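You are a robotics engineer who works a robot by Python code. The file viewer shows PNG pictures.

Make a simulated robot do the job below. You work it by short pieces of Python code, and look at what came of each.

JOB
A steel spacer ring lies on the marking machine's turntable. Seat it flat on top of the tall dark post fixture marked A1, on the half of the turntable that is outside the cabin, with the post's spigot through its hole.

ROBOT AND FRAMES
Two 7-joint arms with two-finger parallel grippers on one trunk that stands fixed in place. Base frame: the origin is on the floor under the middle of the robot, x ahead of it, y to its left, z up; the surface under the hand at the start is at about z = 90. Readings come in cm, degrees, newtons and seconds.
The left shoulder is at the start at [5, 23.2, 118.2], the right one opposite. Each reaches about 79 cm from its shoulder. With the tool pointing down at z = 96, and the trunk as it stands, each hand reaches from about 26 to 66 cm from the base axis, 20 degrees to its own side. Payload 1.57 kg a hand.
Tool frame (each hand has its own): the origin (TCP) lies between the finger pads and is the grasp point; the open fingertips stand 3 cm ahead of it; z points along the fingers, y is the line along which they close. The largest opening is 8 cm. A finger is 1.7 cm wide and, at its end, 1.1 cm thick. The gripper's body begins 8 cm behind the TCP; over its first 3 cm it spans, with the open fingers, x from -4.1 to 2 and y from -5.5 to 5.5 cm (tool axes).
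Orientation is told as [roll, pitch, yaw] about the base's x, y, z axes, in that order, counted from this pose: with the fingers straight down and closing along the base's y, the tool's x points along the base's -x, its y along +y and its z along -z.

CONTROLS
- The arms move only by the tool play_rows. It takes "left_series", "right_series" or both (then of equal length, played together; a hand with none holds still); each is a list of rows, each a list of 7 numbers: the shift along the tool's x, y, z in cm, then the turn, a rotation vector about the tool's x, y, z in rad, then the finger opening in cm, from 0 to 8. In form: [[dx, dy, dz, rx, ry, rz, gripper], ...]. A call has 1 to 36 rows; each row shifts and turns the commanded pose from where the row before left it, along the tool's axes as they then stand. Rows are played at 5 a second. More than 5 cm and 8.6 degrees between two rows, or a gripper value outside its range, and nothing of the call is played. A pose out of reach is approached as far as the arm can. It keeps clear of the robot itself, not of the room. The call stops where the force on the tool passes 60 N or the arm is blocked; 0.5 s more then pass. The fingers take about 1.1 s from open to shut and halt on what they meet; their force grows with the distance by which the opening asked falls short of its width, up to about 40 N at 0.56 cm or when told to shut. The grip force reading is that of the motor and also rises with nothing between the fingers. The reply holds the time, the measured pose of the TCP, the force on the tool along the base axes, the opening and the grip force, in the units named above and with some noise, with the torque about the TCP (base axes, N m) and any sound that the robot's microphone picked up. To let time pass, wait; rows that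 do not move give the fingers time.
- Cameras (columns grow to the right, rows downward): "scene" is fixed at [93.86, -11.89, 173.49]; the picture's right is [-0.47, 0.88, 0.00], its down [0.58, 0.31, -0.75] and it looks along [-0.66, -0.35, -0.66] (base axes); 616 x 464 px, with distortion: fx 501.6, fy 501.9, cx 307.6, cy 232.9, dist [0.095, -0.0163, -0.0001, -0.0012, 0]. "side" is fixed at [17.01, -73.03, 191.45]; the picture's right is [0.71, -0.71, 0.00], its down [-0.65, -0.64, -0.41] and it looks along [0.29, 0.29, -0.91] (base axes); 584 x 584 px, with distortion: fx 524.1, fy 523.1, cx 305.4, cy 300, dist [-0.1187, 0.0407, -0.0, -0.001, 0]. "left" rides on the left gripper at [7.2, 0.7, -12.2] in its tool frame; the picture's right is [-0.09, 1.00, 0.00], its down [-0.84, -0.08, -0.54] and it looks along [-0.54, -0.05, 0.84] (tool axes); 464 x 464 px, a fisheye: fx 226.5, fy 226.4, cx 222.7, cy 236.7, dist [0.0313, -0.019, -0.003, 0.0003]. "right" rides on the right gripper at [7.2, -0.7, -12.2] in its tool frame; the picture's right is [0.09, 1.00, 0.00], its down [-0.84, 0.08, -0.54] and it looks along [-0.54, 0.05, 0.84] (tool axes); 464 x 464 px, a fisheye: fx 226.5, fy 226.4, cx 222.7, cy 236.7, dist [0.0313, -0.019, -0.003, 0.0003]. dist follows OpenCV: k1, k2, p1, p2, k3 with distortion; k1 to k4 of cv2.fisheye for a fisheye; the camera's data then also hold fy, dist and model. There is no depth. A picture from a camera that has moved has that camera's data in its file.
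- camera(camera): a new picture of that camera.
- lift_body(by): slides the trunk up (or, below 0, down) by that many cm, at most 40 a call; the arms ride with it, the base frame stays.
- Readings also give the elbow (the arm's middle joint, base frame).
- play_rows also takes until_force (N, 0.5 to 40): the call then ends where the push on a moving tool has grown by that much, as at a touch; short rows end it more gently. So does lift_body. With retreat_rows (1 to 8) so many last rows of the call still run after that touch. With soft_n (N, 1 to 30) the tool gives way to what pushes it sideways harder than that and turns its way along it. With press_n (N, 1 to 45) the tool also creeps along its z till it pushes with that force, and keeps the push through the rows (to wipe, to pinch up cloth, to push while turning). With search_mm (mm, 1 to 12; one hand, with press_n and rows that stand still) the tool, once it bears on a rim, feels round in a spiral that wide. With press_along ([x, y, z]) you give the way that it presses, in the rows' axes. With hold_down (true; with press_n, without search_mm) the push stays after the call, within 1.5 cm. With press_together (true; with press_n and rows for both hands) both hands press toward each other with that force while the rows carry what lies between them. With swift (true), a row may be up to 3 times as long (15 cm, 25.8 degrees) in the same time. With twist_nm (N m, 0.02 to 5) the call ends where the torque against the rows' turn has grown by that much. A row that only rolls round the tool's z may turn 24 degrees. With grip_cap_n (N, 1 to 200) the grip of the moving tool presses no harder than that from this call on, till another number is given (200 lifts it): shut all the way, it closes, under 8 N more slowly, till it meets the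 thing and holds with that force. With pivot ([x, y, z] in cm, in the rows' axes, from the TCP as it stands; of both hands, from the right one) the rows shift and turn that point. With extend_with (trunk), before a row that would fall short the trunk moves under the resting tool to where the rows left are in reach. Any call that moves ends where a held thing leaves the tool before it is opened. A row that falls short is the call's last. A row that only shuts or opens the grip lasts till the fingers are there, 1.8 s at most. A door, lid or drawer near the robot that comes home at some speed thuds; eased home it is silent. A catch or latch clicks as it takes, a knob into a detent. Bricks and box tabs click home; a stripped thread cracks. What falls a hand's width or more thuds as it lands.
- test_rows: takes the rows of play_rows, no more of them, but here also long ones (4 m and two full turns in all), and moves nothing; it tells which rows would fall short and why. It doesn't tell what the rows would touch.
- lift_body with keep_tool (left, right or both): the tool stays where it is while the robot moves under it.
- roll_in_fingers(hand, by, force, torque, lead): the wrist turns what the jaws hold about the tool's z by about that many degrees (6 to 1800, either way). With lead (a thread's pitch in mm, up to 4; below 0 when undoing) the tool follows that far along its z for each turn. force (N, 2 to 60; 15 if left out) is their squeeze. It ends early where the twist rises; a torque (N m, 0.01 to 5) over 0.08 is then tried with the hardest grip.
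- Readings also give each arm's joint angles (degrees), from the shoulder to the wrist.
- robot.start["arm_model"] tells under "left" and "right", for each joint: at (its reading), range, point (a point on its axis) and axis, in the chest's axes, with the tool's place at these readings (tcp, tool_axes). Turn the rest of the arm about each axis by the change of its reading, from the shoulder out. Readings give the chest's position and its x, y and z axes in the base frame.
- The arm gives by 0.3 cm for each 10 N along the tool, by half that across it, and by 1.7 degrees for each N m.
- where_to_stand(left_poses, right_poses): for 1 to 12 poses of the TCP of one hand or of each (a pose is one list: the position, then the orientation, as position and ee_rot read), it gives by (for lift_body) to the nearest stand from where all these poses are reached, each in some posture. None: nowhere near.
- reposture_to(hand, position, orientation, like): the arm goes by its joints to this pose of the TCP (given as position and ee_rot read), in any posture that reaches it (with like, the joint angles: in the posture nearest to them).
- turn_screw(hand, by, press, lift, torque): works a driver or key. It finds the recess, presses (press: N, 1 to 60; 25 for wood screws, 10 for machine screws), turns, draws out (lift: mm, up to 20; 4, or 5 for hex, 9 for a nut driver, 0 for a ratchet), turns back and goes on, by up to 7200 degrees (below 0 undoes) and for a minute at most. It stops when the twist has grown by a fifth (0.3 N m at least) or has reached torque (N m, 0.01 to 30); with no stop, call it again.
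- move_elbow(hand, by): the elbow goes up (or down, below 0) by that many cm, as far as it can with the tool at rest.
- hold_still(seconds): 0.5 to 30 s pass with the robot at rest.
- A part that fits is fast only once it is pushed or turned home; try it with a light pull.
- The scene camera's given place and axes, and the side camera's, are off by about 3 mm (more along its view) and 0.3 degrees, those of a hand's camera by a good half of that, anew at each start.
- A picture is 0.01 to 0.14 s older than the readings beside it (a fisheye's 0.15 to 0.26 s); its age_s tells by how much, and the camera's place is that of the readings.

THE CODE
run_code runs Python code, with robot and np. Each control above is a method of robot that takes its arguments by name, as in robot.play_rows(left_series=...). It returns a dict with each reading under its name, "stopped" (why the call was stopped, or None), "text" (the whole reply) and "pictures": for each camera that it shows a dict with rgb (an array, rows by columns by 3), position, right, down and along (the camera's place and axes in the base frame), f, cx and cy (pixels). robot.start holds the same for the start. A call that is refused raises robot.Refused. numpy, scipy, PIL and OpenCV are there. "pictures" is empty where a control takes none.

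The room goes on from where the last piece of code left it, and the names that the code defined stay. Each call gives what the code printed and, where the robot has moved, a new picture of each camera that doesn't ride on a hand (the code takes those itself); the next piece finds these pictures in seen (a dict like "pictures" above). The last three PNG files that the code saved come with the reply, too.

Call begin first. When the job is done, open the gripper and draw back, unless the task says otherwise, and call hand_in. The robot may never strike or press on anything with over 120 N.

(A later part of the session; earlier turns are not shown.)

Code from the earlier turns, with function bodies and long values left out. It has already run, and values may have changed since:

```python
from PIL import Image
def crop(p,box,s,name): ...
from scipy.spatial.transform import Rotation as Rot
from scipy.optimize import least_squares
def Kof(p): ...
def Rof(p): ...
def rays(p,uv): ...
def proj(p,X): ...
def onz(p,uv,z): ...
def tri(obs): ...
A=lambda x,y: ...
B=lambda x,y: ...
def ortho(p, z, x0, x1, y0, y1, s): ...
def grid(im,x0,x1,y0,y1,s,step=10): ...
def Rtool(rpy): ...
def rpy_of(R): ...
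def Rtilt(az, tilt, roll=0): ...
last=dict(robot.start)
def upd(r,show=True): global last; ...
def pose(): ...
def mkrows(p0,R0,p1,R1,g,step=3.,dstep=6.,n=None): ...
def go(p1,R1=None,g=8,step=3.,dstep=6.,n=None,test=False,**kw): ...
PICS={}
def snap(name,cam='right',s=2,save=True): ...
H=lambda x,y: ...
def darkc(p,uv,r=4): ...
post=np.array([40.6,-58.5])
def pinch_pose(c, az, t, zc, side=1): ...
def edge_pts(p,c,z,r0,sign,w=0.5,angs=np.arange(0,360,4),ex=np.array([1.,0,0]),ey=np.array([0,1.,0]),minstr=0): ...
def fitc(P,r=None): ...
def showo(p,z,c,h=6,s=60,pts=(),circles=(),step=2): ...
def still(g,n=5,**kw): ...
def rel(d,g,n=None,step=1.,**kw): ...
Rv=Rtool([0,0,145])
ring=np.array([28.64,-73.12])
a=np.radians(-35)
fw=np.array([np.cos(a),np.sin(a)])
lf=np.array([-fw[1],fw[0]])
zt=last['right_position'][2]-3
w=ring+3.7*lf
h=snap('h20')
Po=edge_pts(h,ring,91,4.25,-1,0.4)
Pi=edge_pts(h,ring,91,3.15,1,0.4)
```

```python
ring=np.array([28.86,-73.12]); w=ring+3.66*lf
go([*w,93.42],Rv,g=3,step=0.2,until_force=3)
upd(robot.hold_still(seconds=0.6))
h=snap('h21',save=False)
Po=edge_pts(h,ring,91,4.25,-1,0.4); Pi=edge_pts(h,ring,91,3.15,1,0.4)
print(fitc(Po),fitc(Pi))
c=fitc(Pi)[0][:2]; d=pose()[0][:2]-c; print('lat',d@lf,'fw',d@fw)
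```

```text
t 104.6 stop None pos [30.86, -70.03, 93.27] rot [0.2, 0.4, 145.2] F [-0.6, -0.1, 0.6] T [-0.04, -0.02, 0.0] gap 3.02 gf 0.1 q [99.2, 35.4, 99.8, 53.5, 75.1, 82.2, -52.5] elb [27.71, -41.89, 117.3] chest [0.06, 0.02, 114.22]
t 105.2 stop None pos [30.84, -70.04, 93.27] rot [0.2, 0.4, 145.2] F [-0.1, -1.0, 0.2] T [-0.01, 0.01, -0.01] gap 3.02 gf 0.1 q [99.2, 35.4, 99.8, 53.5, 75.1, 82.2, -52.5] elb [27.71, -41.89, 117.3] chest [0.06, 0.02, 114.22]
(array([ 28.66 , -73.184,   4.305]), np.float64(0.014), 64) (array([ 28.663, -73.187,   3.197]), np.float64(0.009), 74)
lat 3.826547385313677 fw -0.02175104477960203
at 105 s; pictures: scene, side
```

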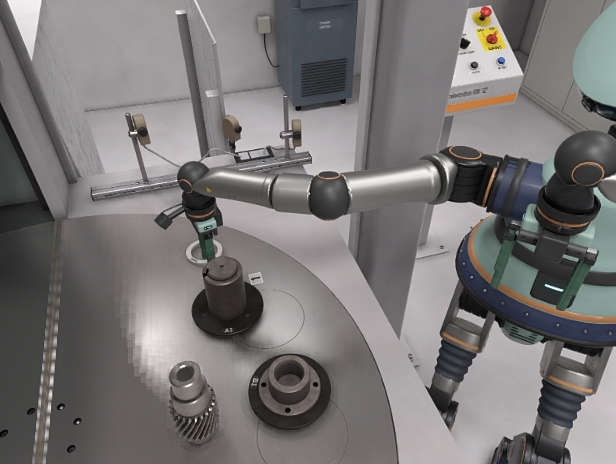

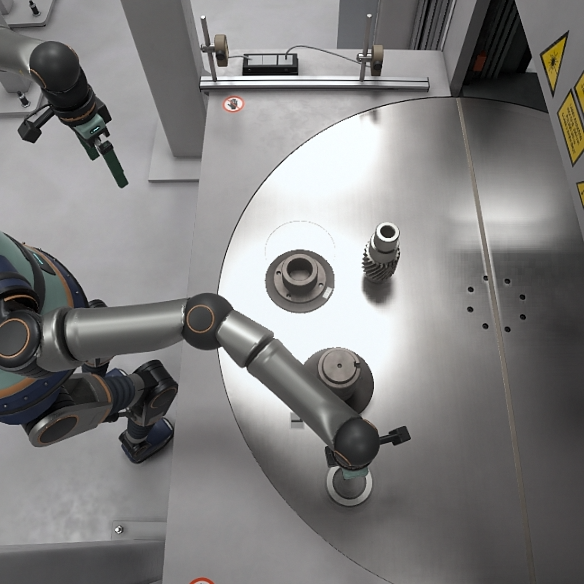

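```python
D=np.diag([-1.,1,-1])
ps=[];Rs=[]
for k,p in PICS.items():
    t,R=p['tcp']; ps.append(D@R.T@(p['position']-t)); Rs.append(D@R.T@Rof(p))
cp=np.median(ps,0); cR=Rot.from_matrix(np.array(Rs)).mean().as_matrix(); print(cp,np.std(ps,0))
def tf(p):
    q=dict(p); q['position']=cp; q['right'],q['down'],q['along']=cR.T; return q
def ringfit(p,z=-3.0,c=(0,3.75),show=False):
    q=tf(p); c=np.array(c,float)
    for it in range(2):
        Pi=edge_pts(q,c,z,3.17,1,0.35,angs=np.arange(0,360,2)); fi=fitc(Pi); c=fi[0][:2]
    Po=edge_pts(q,c,z,4.28,-1,0.3,angs=np.arange(0,360,2)); fo=fitc(Po)
    if show: return fi,fo,showo(q,z,c,h=5.5,s=60,pts=(Pi,Po),step=0)
    return fi,fo
for k,z in (('h15',-3),('h20',-4.04),('h21',-2.3),('h21',-2.45)): print(k,z,ringfit(PICS[k],z))
```

```text
[-7.20431985 -0.6722755  12.24      ] [0.10430087 0.09505074 0.06439077]
h15 -3 ((array([-0.199,  3.762,  3.185]), np.float64(0.006), 136), (array([-0.175,  3.742,  4.301]), np.float64(0.011), 113))
h20 -4.04 ((array([-0.088,  3.615,  3.183]), np.float64(0.012), 150), (array([-0.097,  3.611,  4.278]), np.float64(0.014), 129))
h21 -2.3 ((array([0.083, 3.761, 3.174]), np.float64(0.006), 146), (array([0.085, 3.762, 4.275]), np.float64(0.016), 118))
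h21 -2.45 ((array([0.159, 3.807, 3.206]), np.float64(0.006), 141), (array([0.164, 3.806, 4.318]), np.float64(0.017), 118))
at 105 s; pictures: none, as the robot has not moved
```

```python
def trow(dF,g,n=1,**kw):
    # dF: shift in the level hand frame (x = -tool x, y = tool y, z up)
    d=D@np.array(dF,float)/n
    return upd(robot.play_rows(right_series=[[float(d[0]),float(d[1]),float(d[2]),0,0,0,float(g)]]*n,**kw))
trow([0.05,0.1,0.12],3,n=3)
upd(robot.hold_still(seconds=0.6))
h=snap('h22',save=False); print(ringfit(h,-2.45))
upd(robot.play_rows(right_series=[[0,0,0,0,0,0,g] for g in (2.0,1.5,1.1,0.6,0,0)]))
h=snap('h23',save=False); print(ringfit(h,-2.45))
trow([0,0,1.5],0,n=6)
upd(robot.hold_still(seconds=2)); print(last['right_mean force'])
h=snap('h24'); fi,fo,im=ringfit(h,-2.45,show=True); print(fi,fo); Image.fromarray(im).save('a.png')
```

```text
t 106.0 stop None pos [30.98, -70.1, 93.34] rot [0.2, 0.4, 145.2] F [0.3, -0.2, -0.5] T [0.02, -0.01, 0.01] gap 3.02 gf 0.1 q [99.3, 35.1, 99.8, 54.0, 75.1, 82.1, -52.8] elb [27.66, -41.57, 117.5] chest [0.06, 0.02, 114.22]
t 106.6 stop None pos [30.98, -70.1, 93.34] rot [0.2, 0.4, 145.2] F [-0.7, -0.3, 0.7] T [0.0, 0.03, -0.01] gap 3.02 gf 0.1 q [99.3, 35.1, 99.7, 54.0, 75.1, 82.1, -52.8] elb [27.66, -41.57, 117.5] chest [0.06, 0.02, 114.22]
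((array([0.082, 3.872, 3.203]), np.float64(0.008), 142), (array([0.088, 3.867, 4.315]), np.float64(0.016), 116))
t 108.6 stop None pos [30.97, -70.12, 93.35] rot [0.2, 0.5, 144.9] F [0.6, 0.6, 0.1] T [-0.02, 0.01, 0.01] gap 1.0 gf 27.8 q [99.2, 35.1, 99.7, 54.0, 75.2, 82.1, -52.4] elb [27.66, -41.57, 117.5] chest [0.06, 0.02, 114.22]
((array([0.082, 3.677, 3.202]), np.float64(0.009), 121), (array([0.105, 3.654, 4.324]), np.float64(0.01), 116))
t 110.4 stop None pos [31.09, -70.06, 94.8] rot [0.2, 0.5, 144.8] F [-0.1, -0.5, 0.2] T [0.05, -0.02, -0.01] gap 1.15 gf 0.1 q [100.9, 35.0, 98.1, 53.8, 74.4, 83.5, -52.1] elb [27.51, -41.23, 118.4] chest [0.06, 0.02, 114.22]
t 112.5 stop None pos [31.08, -70.06, 94.78] rot [0.2, 0.5, 144.8] F [0.0, -0.6, -0.1] T [-0.01, 0.01, 0.04] gap 0.0 gf 30.8 q [100.9, 35.0, 98.1, 53.8, 74.5, 83.5, -52.1] elb [27.51, -41.23, 118.4] chest [0.06, 0.02, 114.22]
[0.11, 0.11, 0.11]
(array([0.099, 3.466, 3.209]), np.float64(0.089), 122) (array([0.151, 3.589, 4.338]), np.float64(0.046), 86)
at 112 s; pictures: scene, side, h24.png, a.png
```

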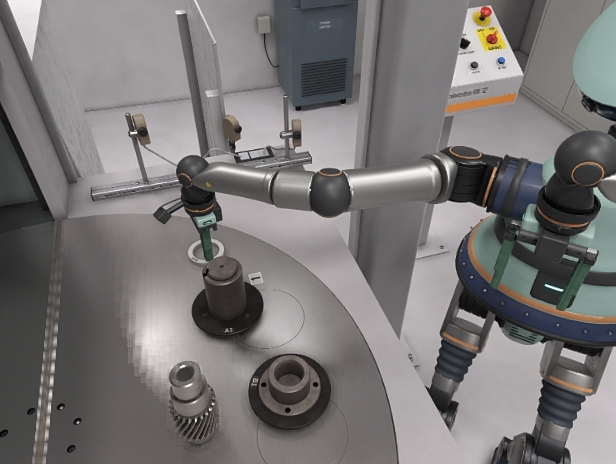

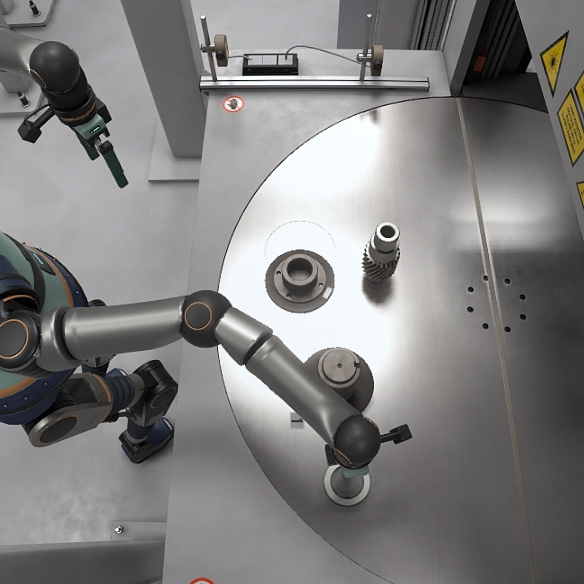

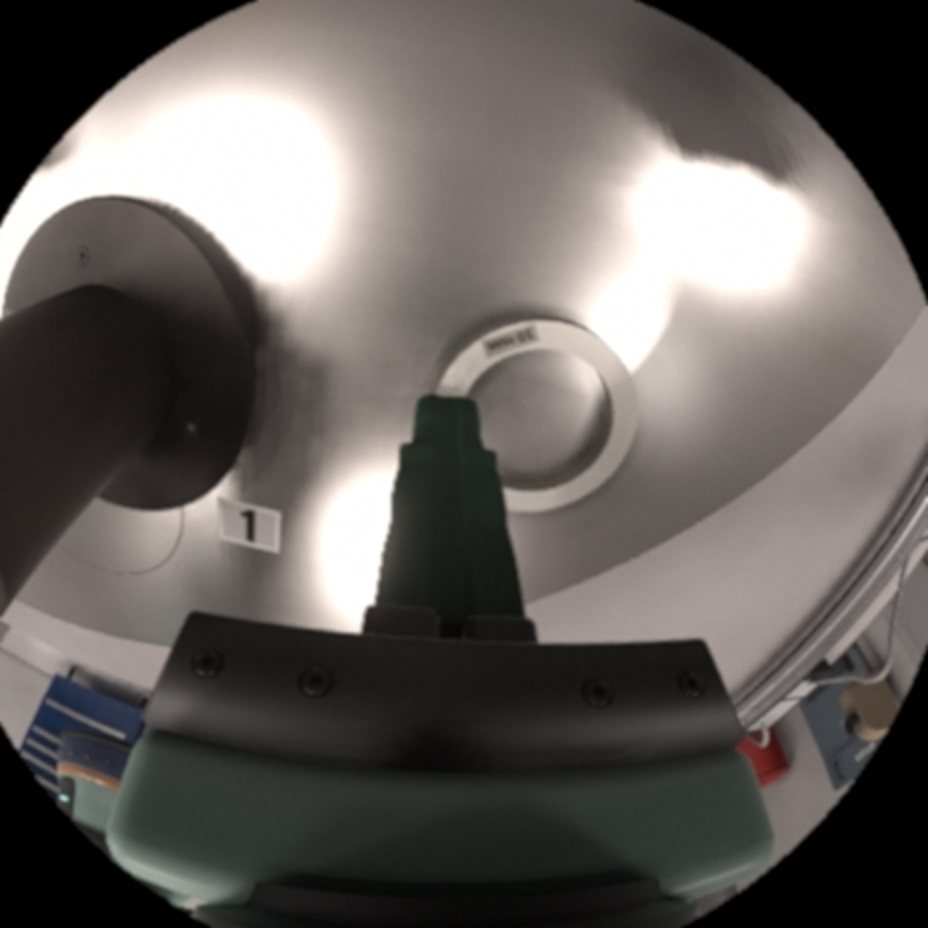

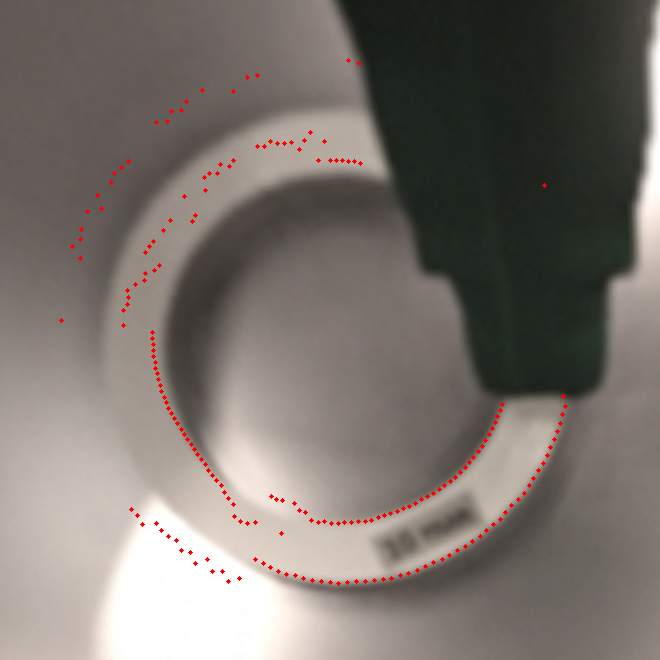

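```python
ims=[]
for k in ('h22','h23','h11','h24'):
    ims.append(np.array(Image.fromarray(np.asarray(PICS[k]['rgb'])).crop((180,140,340,300)).resize((640,640),Image.BICUBIC)))
im=np.vstack([np.hstack(ims[:2]),np.hstack(ims[2:])]).astype(float)
Image.fromarray((255*(im/255)**0.7).astype(np.uint8)).save('a.png')
print(ringfit(PICS['h24'],-3.8))
print(last['text'])
```

```text
((array([0.446, 3.702, 3.176]), np.float64(0.01), 136), (array([0.472, 3.682, 4.294]), np.float64(0.011), 113))
time: 112.5
left_position: [34.3, -5.98, 118.96]
left_ee_rot: [0.0, 0.0, 0.0]
left_force: [-0.2, 0.3, 0.2]
left_mean force: [-0.25, 0.15, -0.09]
left_wrist_torque: [0.02, -0.01, 0.01]
left_finger_gap: 8.01
left_grasp_force: 0.0
left_joint angles: [122.5, -1.1, -78.2, 74.4, -60.1, 107.5, -96.3]
left_elbow: [29.76, 20.95, 130.55]
right_position: [31.08, -70.06, 94.78]
right_ee_rot: [0.2, 0.5, 144.8]
right_force: [0.0, -0.6, -0.1]
right_mean force: [0.11, 0.11, 0.11]
right_wrist_torque: [-0.01, 0.01, 0.04]
right_finger_gap: 0.0
right_grasp_force: 30.8
right_joint angles: [100.9, 35.0, 98.1, 53.8, 74.5, 83.5, -52.1]
right_elbow: [27.51, -41.23, 118.4]
trunk travel left (down, up): [-31.1, 13.2]
chest position: [0.06, 0.02, 114.22]
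chest axes: [[1.0, 0.0, 0.0], [0.0, 1.0, 0.0], [0.0, 0.0, 1.0]]
at 112 s; pictures: a.png
```

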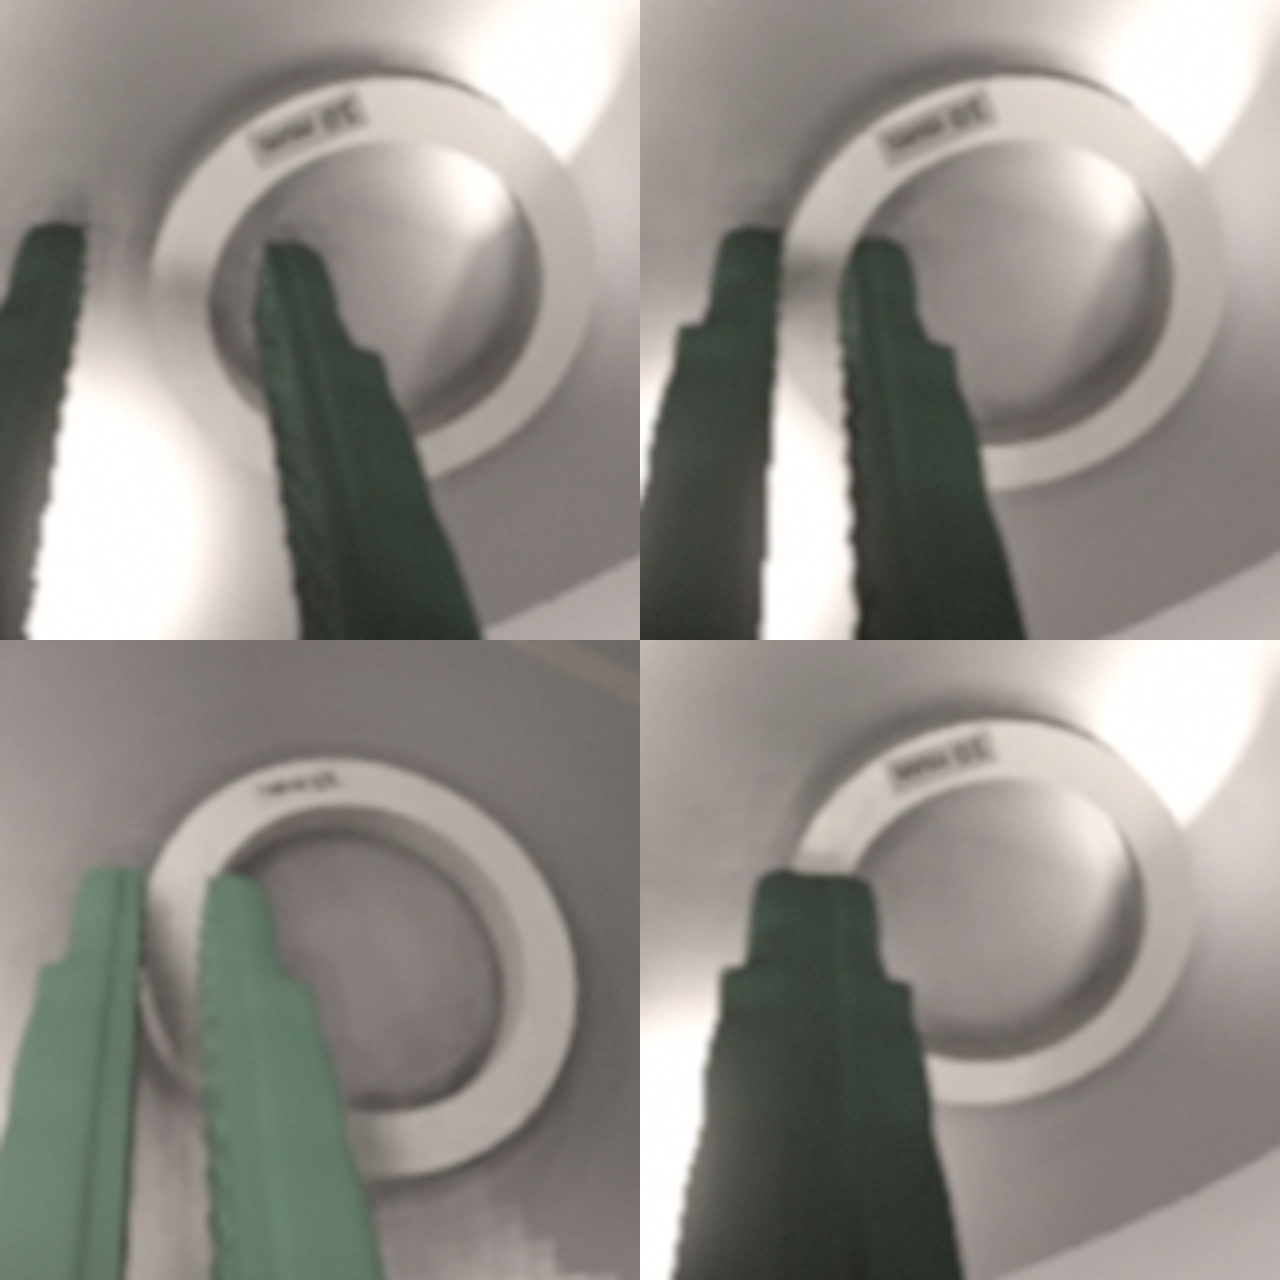

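```python
still(3,n=2)
upd(robot.hold_still(seconds=0.6))
trow([0.35,0,-1.55],3,n=10,until_force=3)
upd(robot.hold_still(seconds=0.6))
h=snap('h25',save=False); print(ringfit(h,-2.2))
```

```text
t 113.5 stop None pos [31.09, -70.06, 94.78] rot [0.2, 0.5, 144.8] F [0.4, 0.2, -0.6] T [-0.01, 0.0, 0.0] gap 2.98 gf 0.0 q [100.9, 35.0, 98.1, 53.8, 74.5, 83.5, -52.1] elb [27.51, -41.23, 118.4] chest [0.06, 0.02, 114.22]
t 114.0 stop None pos [31.09, -70.06, 94.78] rot [0.2, 0.5, 144.8] F [0.4, 0.2, -0.2] T [0.01, -0.01, 0.02] gap 2.98 gf 0.1 q [100.9, 35.0, 98.1, 53.8, 74.5, 83.5, -52.1] elb [27.51, -41.23, 118.4] chest [0.06, 0.02, 114.22]
t 116.4 stop None pos [30.67, -69.96, 93.15] rot [0.2, 0.5, 144.8] F [0.5, 0.4, 0.2] T [-0.02, 0.03, -0.02] gap 2.98 gf 0.1 q [99.3, 34.7, 99.9, 55.4, 75.3, 81.7, -53.2] elb [27.97, -41.75, 117.78] chest [0.06, 0.02, 114.22]
t 117.0 stop None pos [30.68, -69.96, 93.17] rot [0.2, 0.5, 144.8] F [0.3, 0.5, 0.1] T [0.02, -0.03, 0.01] gap 2.98 gf 0.1 q [99.3, 34.7, 99.9, 55.4, 75.3, 81.7, -53.2] elb [27.97, -41.75, 117.78] chest [0.06, 0.02, 114.22]
((array([0.108, 3.666, 3.19 ]), np.float64(0.009), 146), (array([0.109, 3.666, 4.298]), np.float64(0.013), 113))
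at 117 s; pictures: scene, side
```

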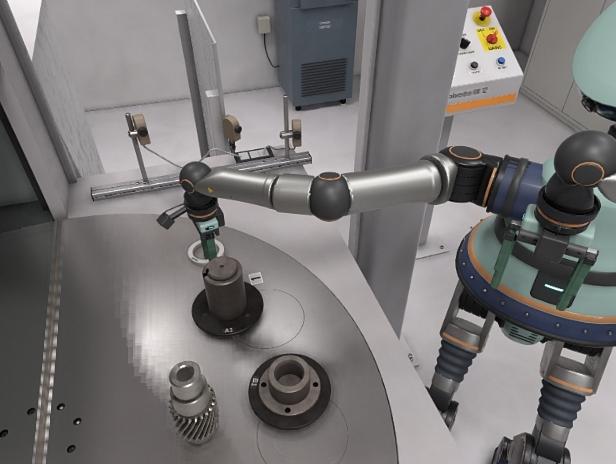

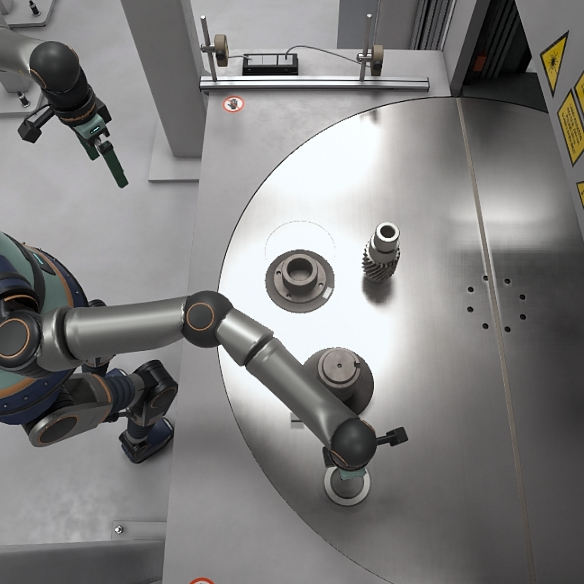

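```python
def ringpose(p,x0):
    # x = cx,cy,cz,slope along x,slope along y of the ring's top face, in the level hand frame
    q=tf(p); x=np.array(x0,float)
    def fr(x):
        n=np.array([-x[3],-x[4],1.]); n/=np.linalg.norm(n); ex=np.cross([0,1.,0],n); ex/=np.linalg.norm(ex); return n,ex,np.cross(n,ex)
    for it in range(3):
        n,ex,ey=fr(x)
        Pi=edge_pts(q,x[:2],x[2],3.185,1,0.25,np.arange(0,360,2),ex,ey); Po=edge_pts(q,x[:2],x[2],4.295,-1,0.25,np.arange(0,360,2),ex,ey)
        d=np.r_[Pi[:,:3],Po[:,:3]]-cp; R0=np.r_[np.full(len(Pi),3.185),np.full(len(Po),4.295)]
        def res(x):
            n=fr(x)[0]; t=((x[:3]-cp)@n)/(d@n); return np.linalg.norm(cp+d*t[:,None]-x[:3],axis=1)-R0
        s=least_squares(res,x,loss='cauchy',f_scale=0.02); x=s.x
    return x.round(3),np.median(np.abs(s.fun)).round(3)
print('before',ringpose(PICS['h25'],[0.1,3.67,-2.2,0,0]))
upd(robot.play_rows(right_series=[[0,0,0,0,0,0,g] for g in (1.6,0,0,0)]))
upd(robot.hold_still(seconds=1.5)); print(last['right_mean force'])
h=snap('h26',save=False); print('closed',ringpose(h,[0.1,3.67,-2.2,0,0]))
trow([0,0,0.45],0,n=5)
upd(robot.hold_still(seconds=1.5)); print(last['right_mean force'])
h=snap('h27'); print('lifted',ringpose(h,[0.1,3.67,-2.3,0,0]))
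```

```text
before (array([ 1.020e-01,  3.665e+00, -2.192e+00,  7.000e-03, -2.000e-03]), np.float64(0.01))
t 118.2 stop None pos [30.69, -69.95, 93.17] rot [0.2, 0.5, 144.8] F [-0.8, 0.1, 0.7] T [-0.09, -0.06, -0.02] gap 0.97 gf 39.8 q [99.3, 34.7, 99.9, 55.4, 75.3, 81.7, -53.2] elb [27.62, -41.78, 117.41] chest [0.06, 0.02, 114.22]
t 119.7 stop None pos [30.68, -69.95, 93.17] rot [0.2, 0.5, 144.8] F [1.2, 1.3, 0.4] T [-0.03, -0.04, 0.01] gap 0.97 gf 40.5 q [99.3, 34.7, 99.9, 55.4, 75.3, 81.7, -53.2] elb [27.62, -41.78, 117.41] chest [0.06, 0.02, 114.22]
[0.09, 0.16, 0.36]
closed (array([ 2.970e-01,  3.713e+00, -2.192e+00,  7.000e-03, -3.000e-03]), np.float64(0.01))
t 120.9 stop None pos [30.73, -69.93, 93.58] rot [0.1, 0.5, 144.8] F [0.3, -0.3, -2.0] T [0.04, -0.05, 0.0] gap 0.97 gf 40.1 q [99.7, 34.8, 99.5, 55.2, 75.1, 82.2, -53.2] elb [27.51, -41.81, 117.97] chest [0.07, 0.0, 114.22]
t 122.4 stop None pos [30.74, -69.95, 93.61] rot [0.1, 0.5, 144.8] F [0.3, -0.6, -1.0] T [0.06, -0.05, 0.0] gap 0.97 gf 40.3 q [99.8, 34.9, 99.4, 55.1, 75.1, 82.2, -53.2] elb [28.03, -41.68, 117.66] chest [0.07, 0.0, 114.22]
[0.11, -0.1, -1.8]
lifted (array([ 3.020e-01,  3.714e+00, -2.198e+00,  6.000e-03, -2.000e-03]), np.float64(0.009))
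at 122 s; pictures: scene, side, h27.png
```

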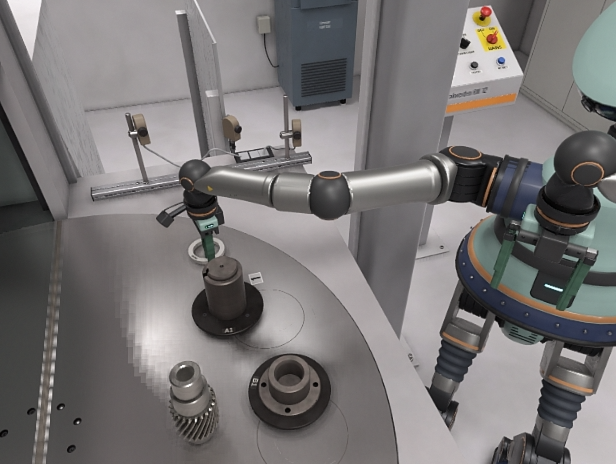

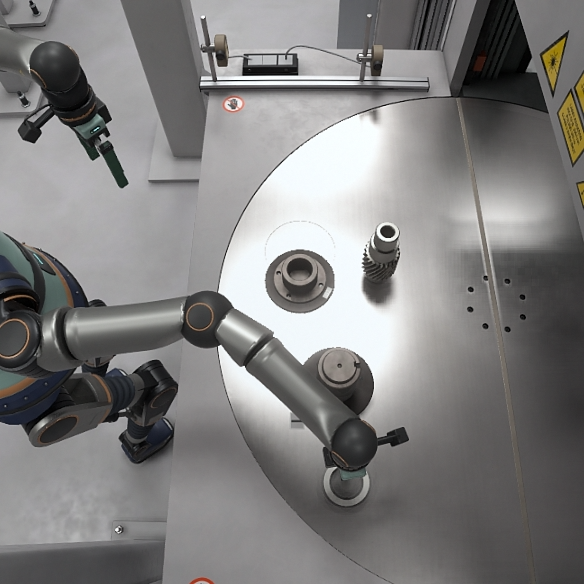

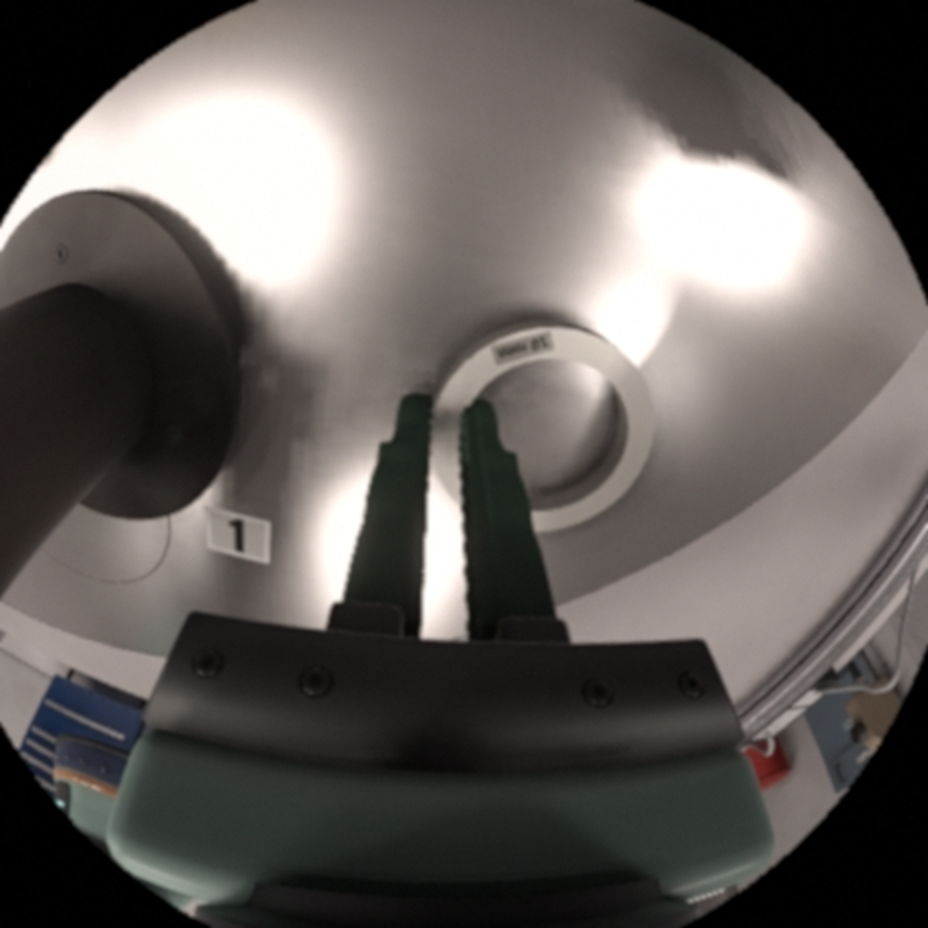

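```python
X=[0.3,3.71,-2.2,0.006,-0.002]
trow([0,0,0.8],0,n=3)
trow([0,1.5,0],0,n=2); trow([0,-1.5,0],0,n=2); trow([0,0,-0.7],0,n=1); trow([0,0,0.7],0,n=1)
upd(robot.hold_still(seconds=8)); print(last['right_mean force'])
h=snap('h28',save=False); print('after test',ringpose(h,X))
```

```text
t 123.5 stop None pos [30.52, -70.04, 94.51] rot [0.1, 0.5, 144.8] F [-0.6, -0.7, -1.4] T [0.05, 0.0, 0.0] gap 0.97 gf 39.8 q [100.8, 34.8, 98.5, 55.0, 74.6, 83.1, -53.1] elb [27.56, -41.71, 118.25] chest [0.07, 0.0, 114.22]
t 124.4 stop None pos [29.68, -71.34, 94.53] rot [0.1, 0.5, 144.8] F [-0.6, 0.2, -2.1] T [0.07, -0.05, 0.01] gap 0.97 gf 39.8 q [100.6, 38.0, 98.3, 51.2, 74.4, 83.6, -52.6] elb [26.69, -42.95, 118.12] chest [0.07, 0.0, 114.22]
t 125.1 stop None pos [30.64, -69.99, 94.49] rot [0.3, 0.2, 144.9] F [0.0, 0.5, -2.4] T [0.05, -0.05, 0.03] gap 0.97 gf 40.1 q [100.6, 34.8, 98.3, 54.7, 74.5, 83.1, -52.9] elb [27.77, -41.6, 118.08] chest [0.07, 0.02, 114.22]
t 125.8 stop None pos [30.35, -70.17, 93.81] rot [0.3, 0.2, 144.8] F [0.4, -0.6, -1.5] T [0.03, -0.04, 0.01] gap 0.97 gf 40.0 q [99.9, 35.1, 99.0, 54.6, 74.7, 82.6, -52.9] elb [27.48, -41.69, 118.01] chest [0.07, 0.01, 114.22]
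t 126.4 stop None pos [30.73, -69.98, 94.51] rot [0.3, 0.2, 144.8] F [0.0, 0.6, -2.0] T [0.06, -0.06, 0.04] gap 0.97 gf 39.4 q [100.7, 35.0, 98.3, 54.3, 74.4, 83.2, -52.6] elb [27.86, -41.69, 118.43] chest [0.07, 0.02, 114.22]
t 134.4 stop None pos [30.76, -70.0, 94.5] rot [0.3, 0.1, 144.8] F [0.0, 0.6, -1.8] T [0.02, -0.02, -0.02] gap 0.97 gf 39.9 q [100.6, 35.0, 98.3, 54.2, 74.4, 83.3, -52.6] elb [27.24, -41.59, 118.31] chest [0.07, 0.0, 114.22]
[0.06, -0.05, -1.9]
after test (array([ 0.301,  3.714, -2.189,  0.005, -0.005]), np.float64(0.01))
at 134 s; pictures: scene, side
```

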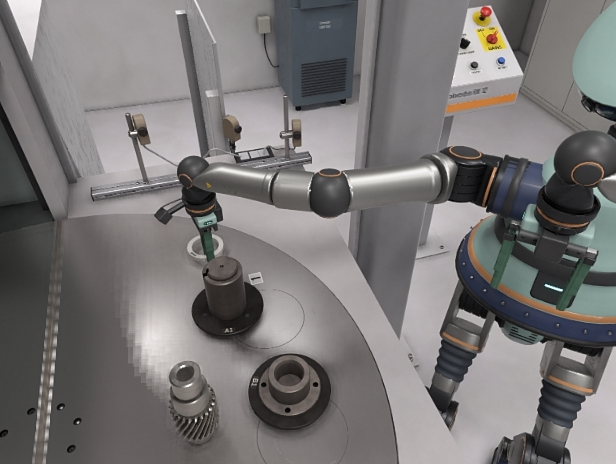

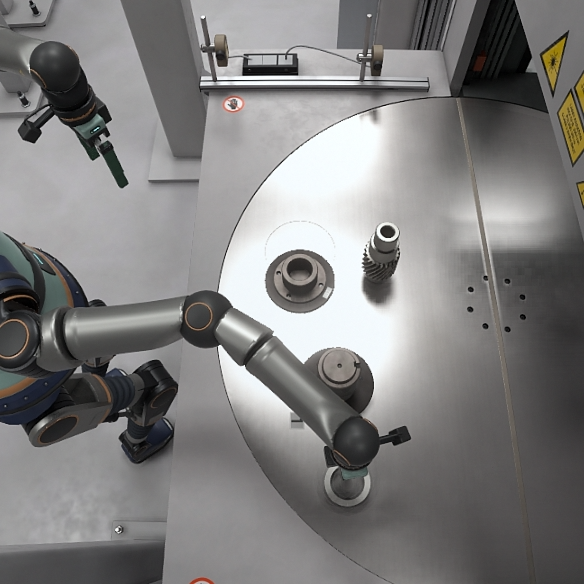

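```python
def smooth(p1,R1,g,n,**kw):
    p0,R0=pose(); d=np.array(p1,float)-p0; rv=Rot.from_matrix(R0.T@R1).as_rotvec()
    s=np.diff(0.5-0.5*np.cos(np.linspace(0,np.pi,n+1))); rows=[]; R=R0.copy()
    for f in s:
        rows.append([float(v) for v in list(R.T@d*f)+list(rv*f)+[g]]); R=R@Rot.from_rotvec(rv*f).as_matrix()
    return upd(robot.play_rows(right_series=rows,**kw))
post=np.array([40.6,-58.45])
p,R=pose()
smooth([p[0],p[1],108.0],Rv,0,20)
assert last['right_finger_gap']>0.8 and last['stopped'] is None
smooth([*(post+0.3*fw+3.71*lf),108.0],Rv,0,22)
upd(robot.hold_still(seconds=1)); print(last['right_mean force'])
h=snap('h29'); print(ringpose(h,X))
zs=103.3-pose()[0][2]
Image.fromarray(showo(tf(h),zs,(0.3,3.71),h=5.5,s=80,step=1)).save('a.png')
```

```text
t 138.6 stop None pos [30.69, -69.86, 108.1] rot [0.0, 0.1, 145.2] F [0.0, 0.0, -2.0] T [0.05, -0.04, -0.01] gap 0.97 gf 39.9 q [116.3, 36.3, 84.6, 43.5, 67.9, 97.8, -47.7] elb [25.15, -42.33, 124.67] chest [0.07, 0.01, 114.22]
t 143.4 stop None pos [43.02, -55.7, 107.89] rot [0.0, 0.1, 145.2] F [-0.3, -0.5, -1.4] T [0.07, -0.01, -0.01] gap 0.97 gf 40.1 q [110.4, 8.9, 88.9, 60.3, 71.4, 97.9, -36.0] elb [31.81, -29.74, 124.46] chest [0.07, 0.0, 114.22]
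t 144.4 stop None pos [43.02, -55.71, 107.92] rot [0.0, 0.1, 145.2] F [0.4, 0.4, -1.6] T [0.01, 0.0, 0.02] gap 0.97 gf 39.9 q [110.4, 8.9, 88.9, 60.3, 71.4, 97.9, -36.0] elb [31.89, -30.04, 124.14] chest [0.07, 0.0, 114.22]
[-0.09, -0.03, -1.75]
(array([ 0.301,  3.721, -2.2  ,  0.004, -0.011]), np.float64(0.01))
at 144 s; pictures: scene, side, h29.png, a.png
```

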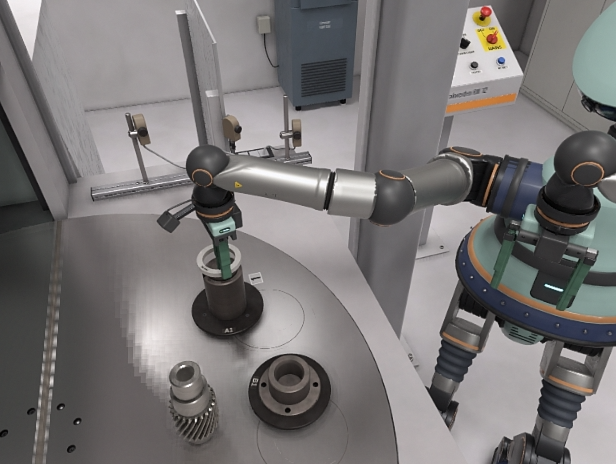

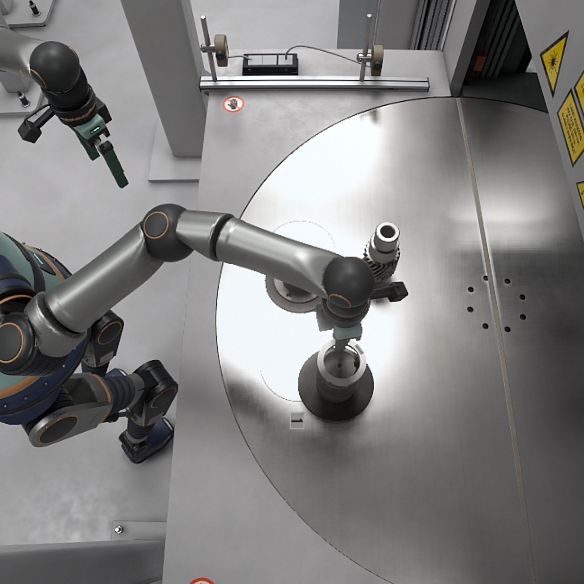

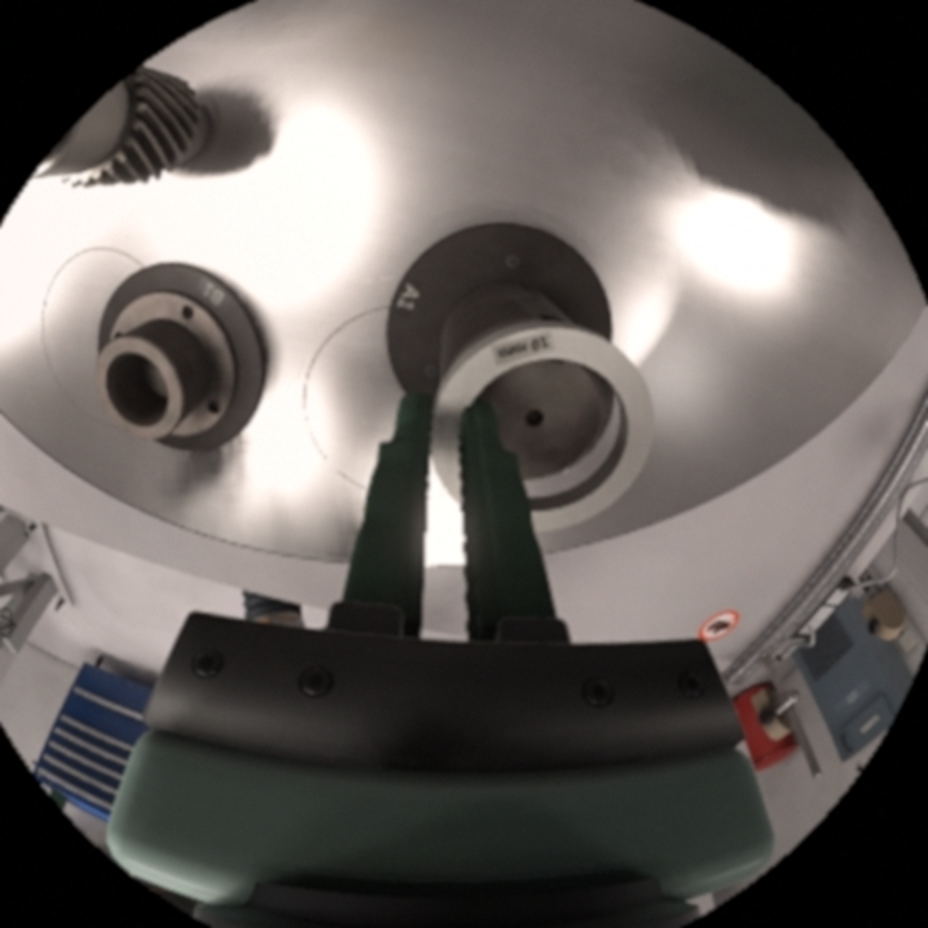

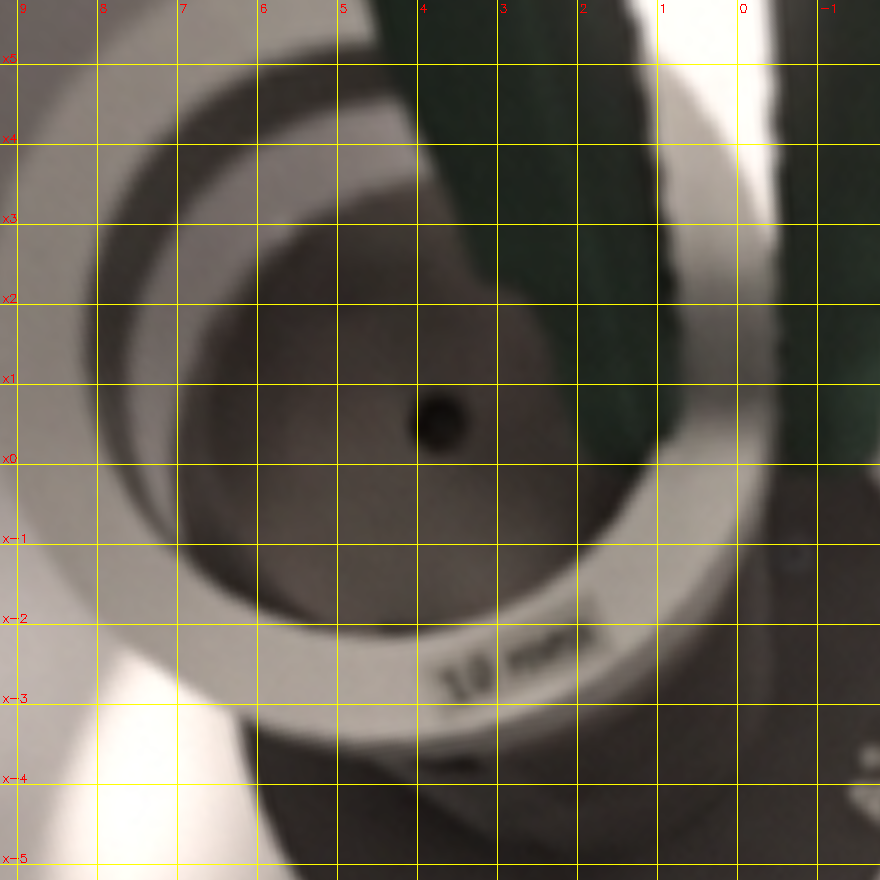

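```python
def holepos(h):
    q=tf(h); zs=103.3-h['tcp'][0][2]
    uv=proj(q,[0.3,3.72,zs])[0]
    for i in range(3): uv=darkc(q,uv,7)
    return onz(q,uv,zs)[0].round(3)
print(holepos(PICS['h29']))
trow([0.18,0.0,-1.05],0,n=8,until_force=3)
upd(robot.hold_still(seconds=1)); print(last['right_mean force'])
h=snap('h30'); print(ringpose(h,X),holepos(h))
```

```text
[ 0.537  3.734 -4.62 ]
t 146.4 stop None pos [42.9, -55.66, 106.84] rot [0.0, 0.1, 145.2] F [0.0, 1.2, -2.1] T [0.04, -0.03, -0.01] gap 0.98 gf 39.7 q [109.5, 8.1, 89.5, 62.5, 71.9, 96.7, -37.1] elb [32.16, -29.3, 123.93] chest [0.07, 0.0, 114.22]
t 147.4 stop None pos [42.92, -55.65, 106.86] rot [0.1, 0.1, 145.4] F [-0.1, 0.4, -2.2] T [0.02, -0.06, 0.01] gap 0.98 gf 40.4 q [109.5, 8.1, 89.5, 62.5, 71.8, 96.7, -37.1] elb [32.16, -29.3, 123.93] chest [0.07, 0.0, 114.22]
[-0.07, 0.01, -1.46]
(array([ 3.000e-01,  3.712e+00, -2.189e+00,  3.000e-03, -1.200e-02]), np.float64(0.01)) [ 0.306  3.738 -3.56 ]
at 147 s; pictures: scene, side, h30.png
```

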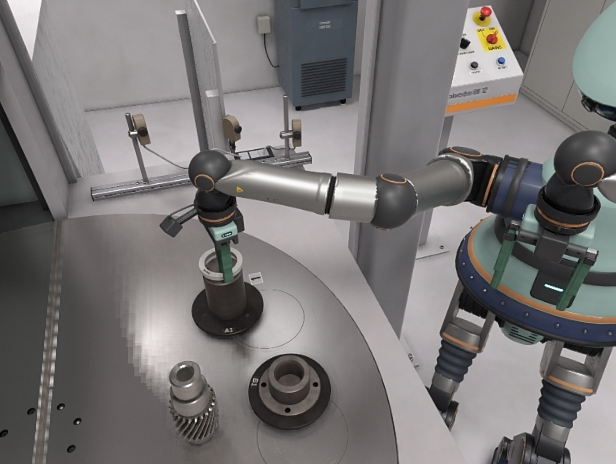

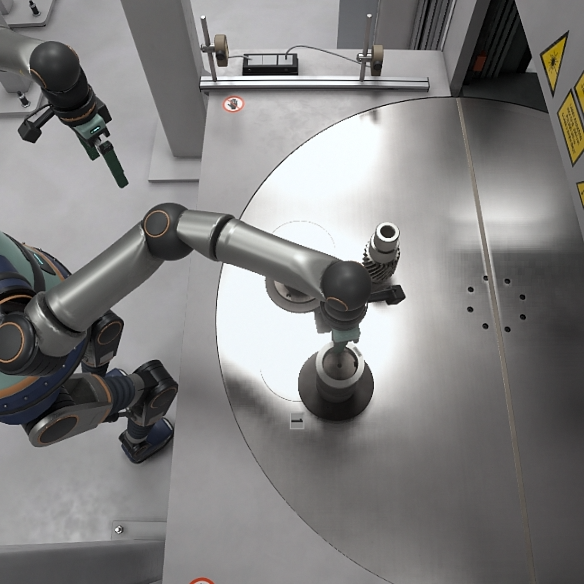

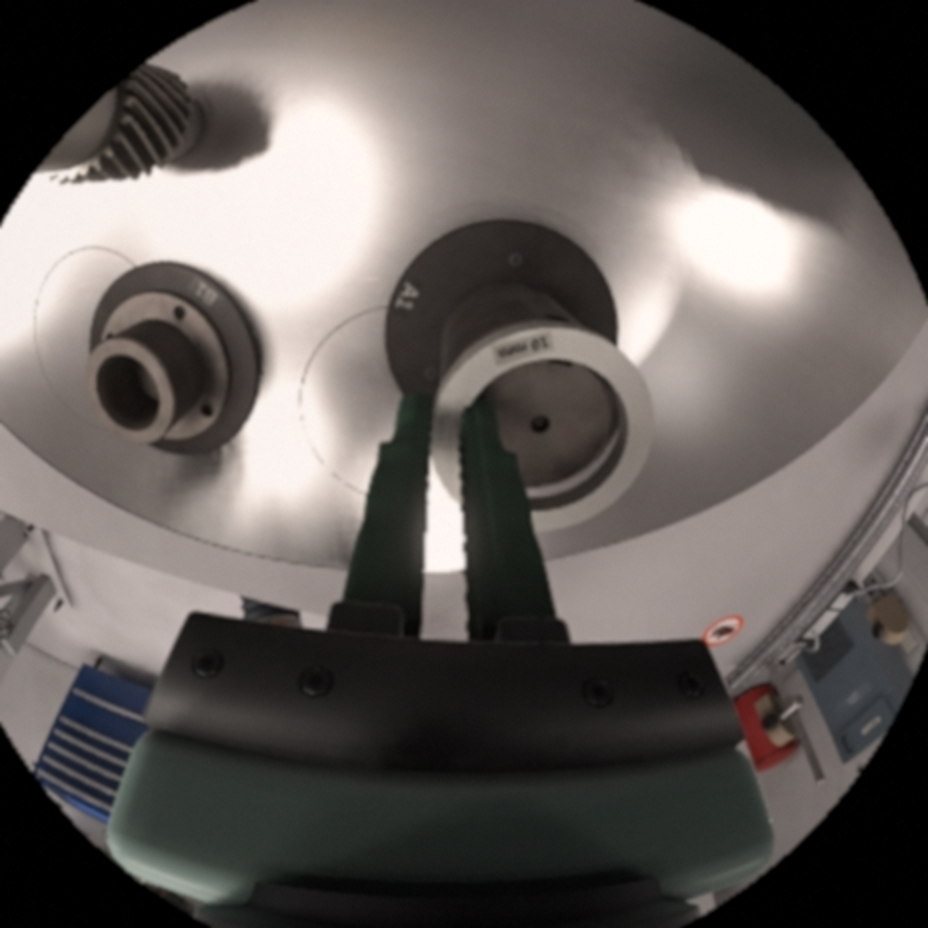

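```python
trow([0,0,-0.9],0,n=18,until_force=2.5)
upd(robot.hold_still(seconds=1)); print(last['right_mean force'])
h=snap('h31'); print(ringpose(h,X),holepos(h))
Image.fromarray((255*(showo(tf(h),-3.0,(0.3,3.71),h=5.5,s=80,step=0)/255.)**0.7).astype(np.uint8)).save('a.png')
```

```text
t 151.8 stop stopped in row 18 (right hand): the force on the tool changed by as much as was asked; the commanded pose now lies on the row's line, as far along as the tool got pos [42.86, -55.71, 106.22] rot [0.1, 0.1, 145.4] F [0.4, -0.2, -0.4] T [0.07, -0.05, 0.01] gap 0.98 gf 39.9 q [108.8, 8.1, 89.9, 62.9, 72.2, 96.1, -37.2] elb [32.32, -29.3, 123.45] chest [0.07, 0.01, 114.21]
t 152.8 stop None pos [42.86, -55.72, 106.24] rot [0.1, 0.1, 145.4] F [-0.7, 0.8, -2.4] T [0.06, -0.02, -0.02] gap 0.98 gf 39.7 q [108.8, 8.1, 89.9, 62.9, 72.2, 96.0, -37.2] elb [32.32, -29.3, 123.45] chest [0.07, 0.0, 114.22]
[0.04, -0.21, -1.96]
(array([ 0.3  ,  3.699, -2.183, -0.   , -0.009]), np.float64(0.01)) [ 0.404  3.713 -2.94 ]
at 153 s; pictures: scene, side, h31.png, a.png
```

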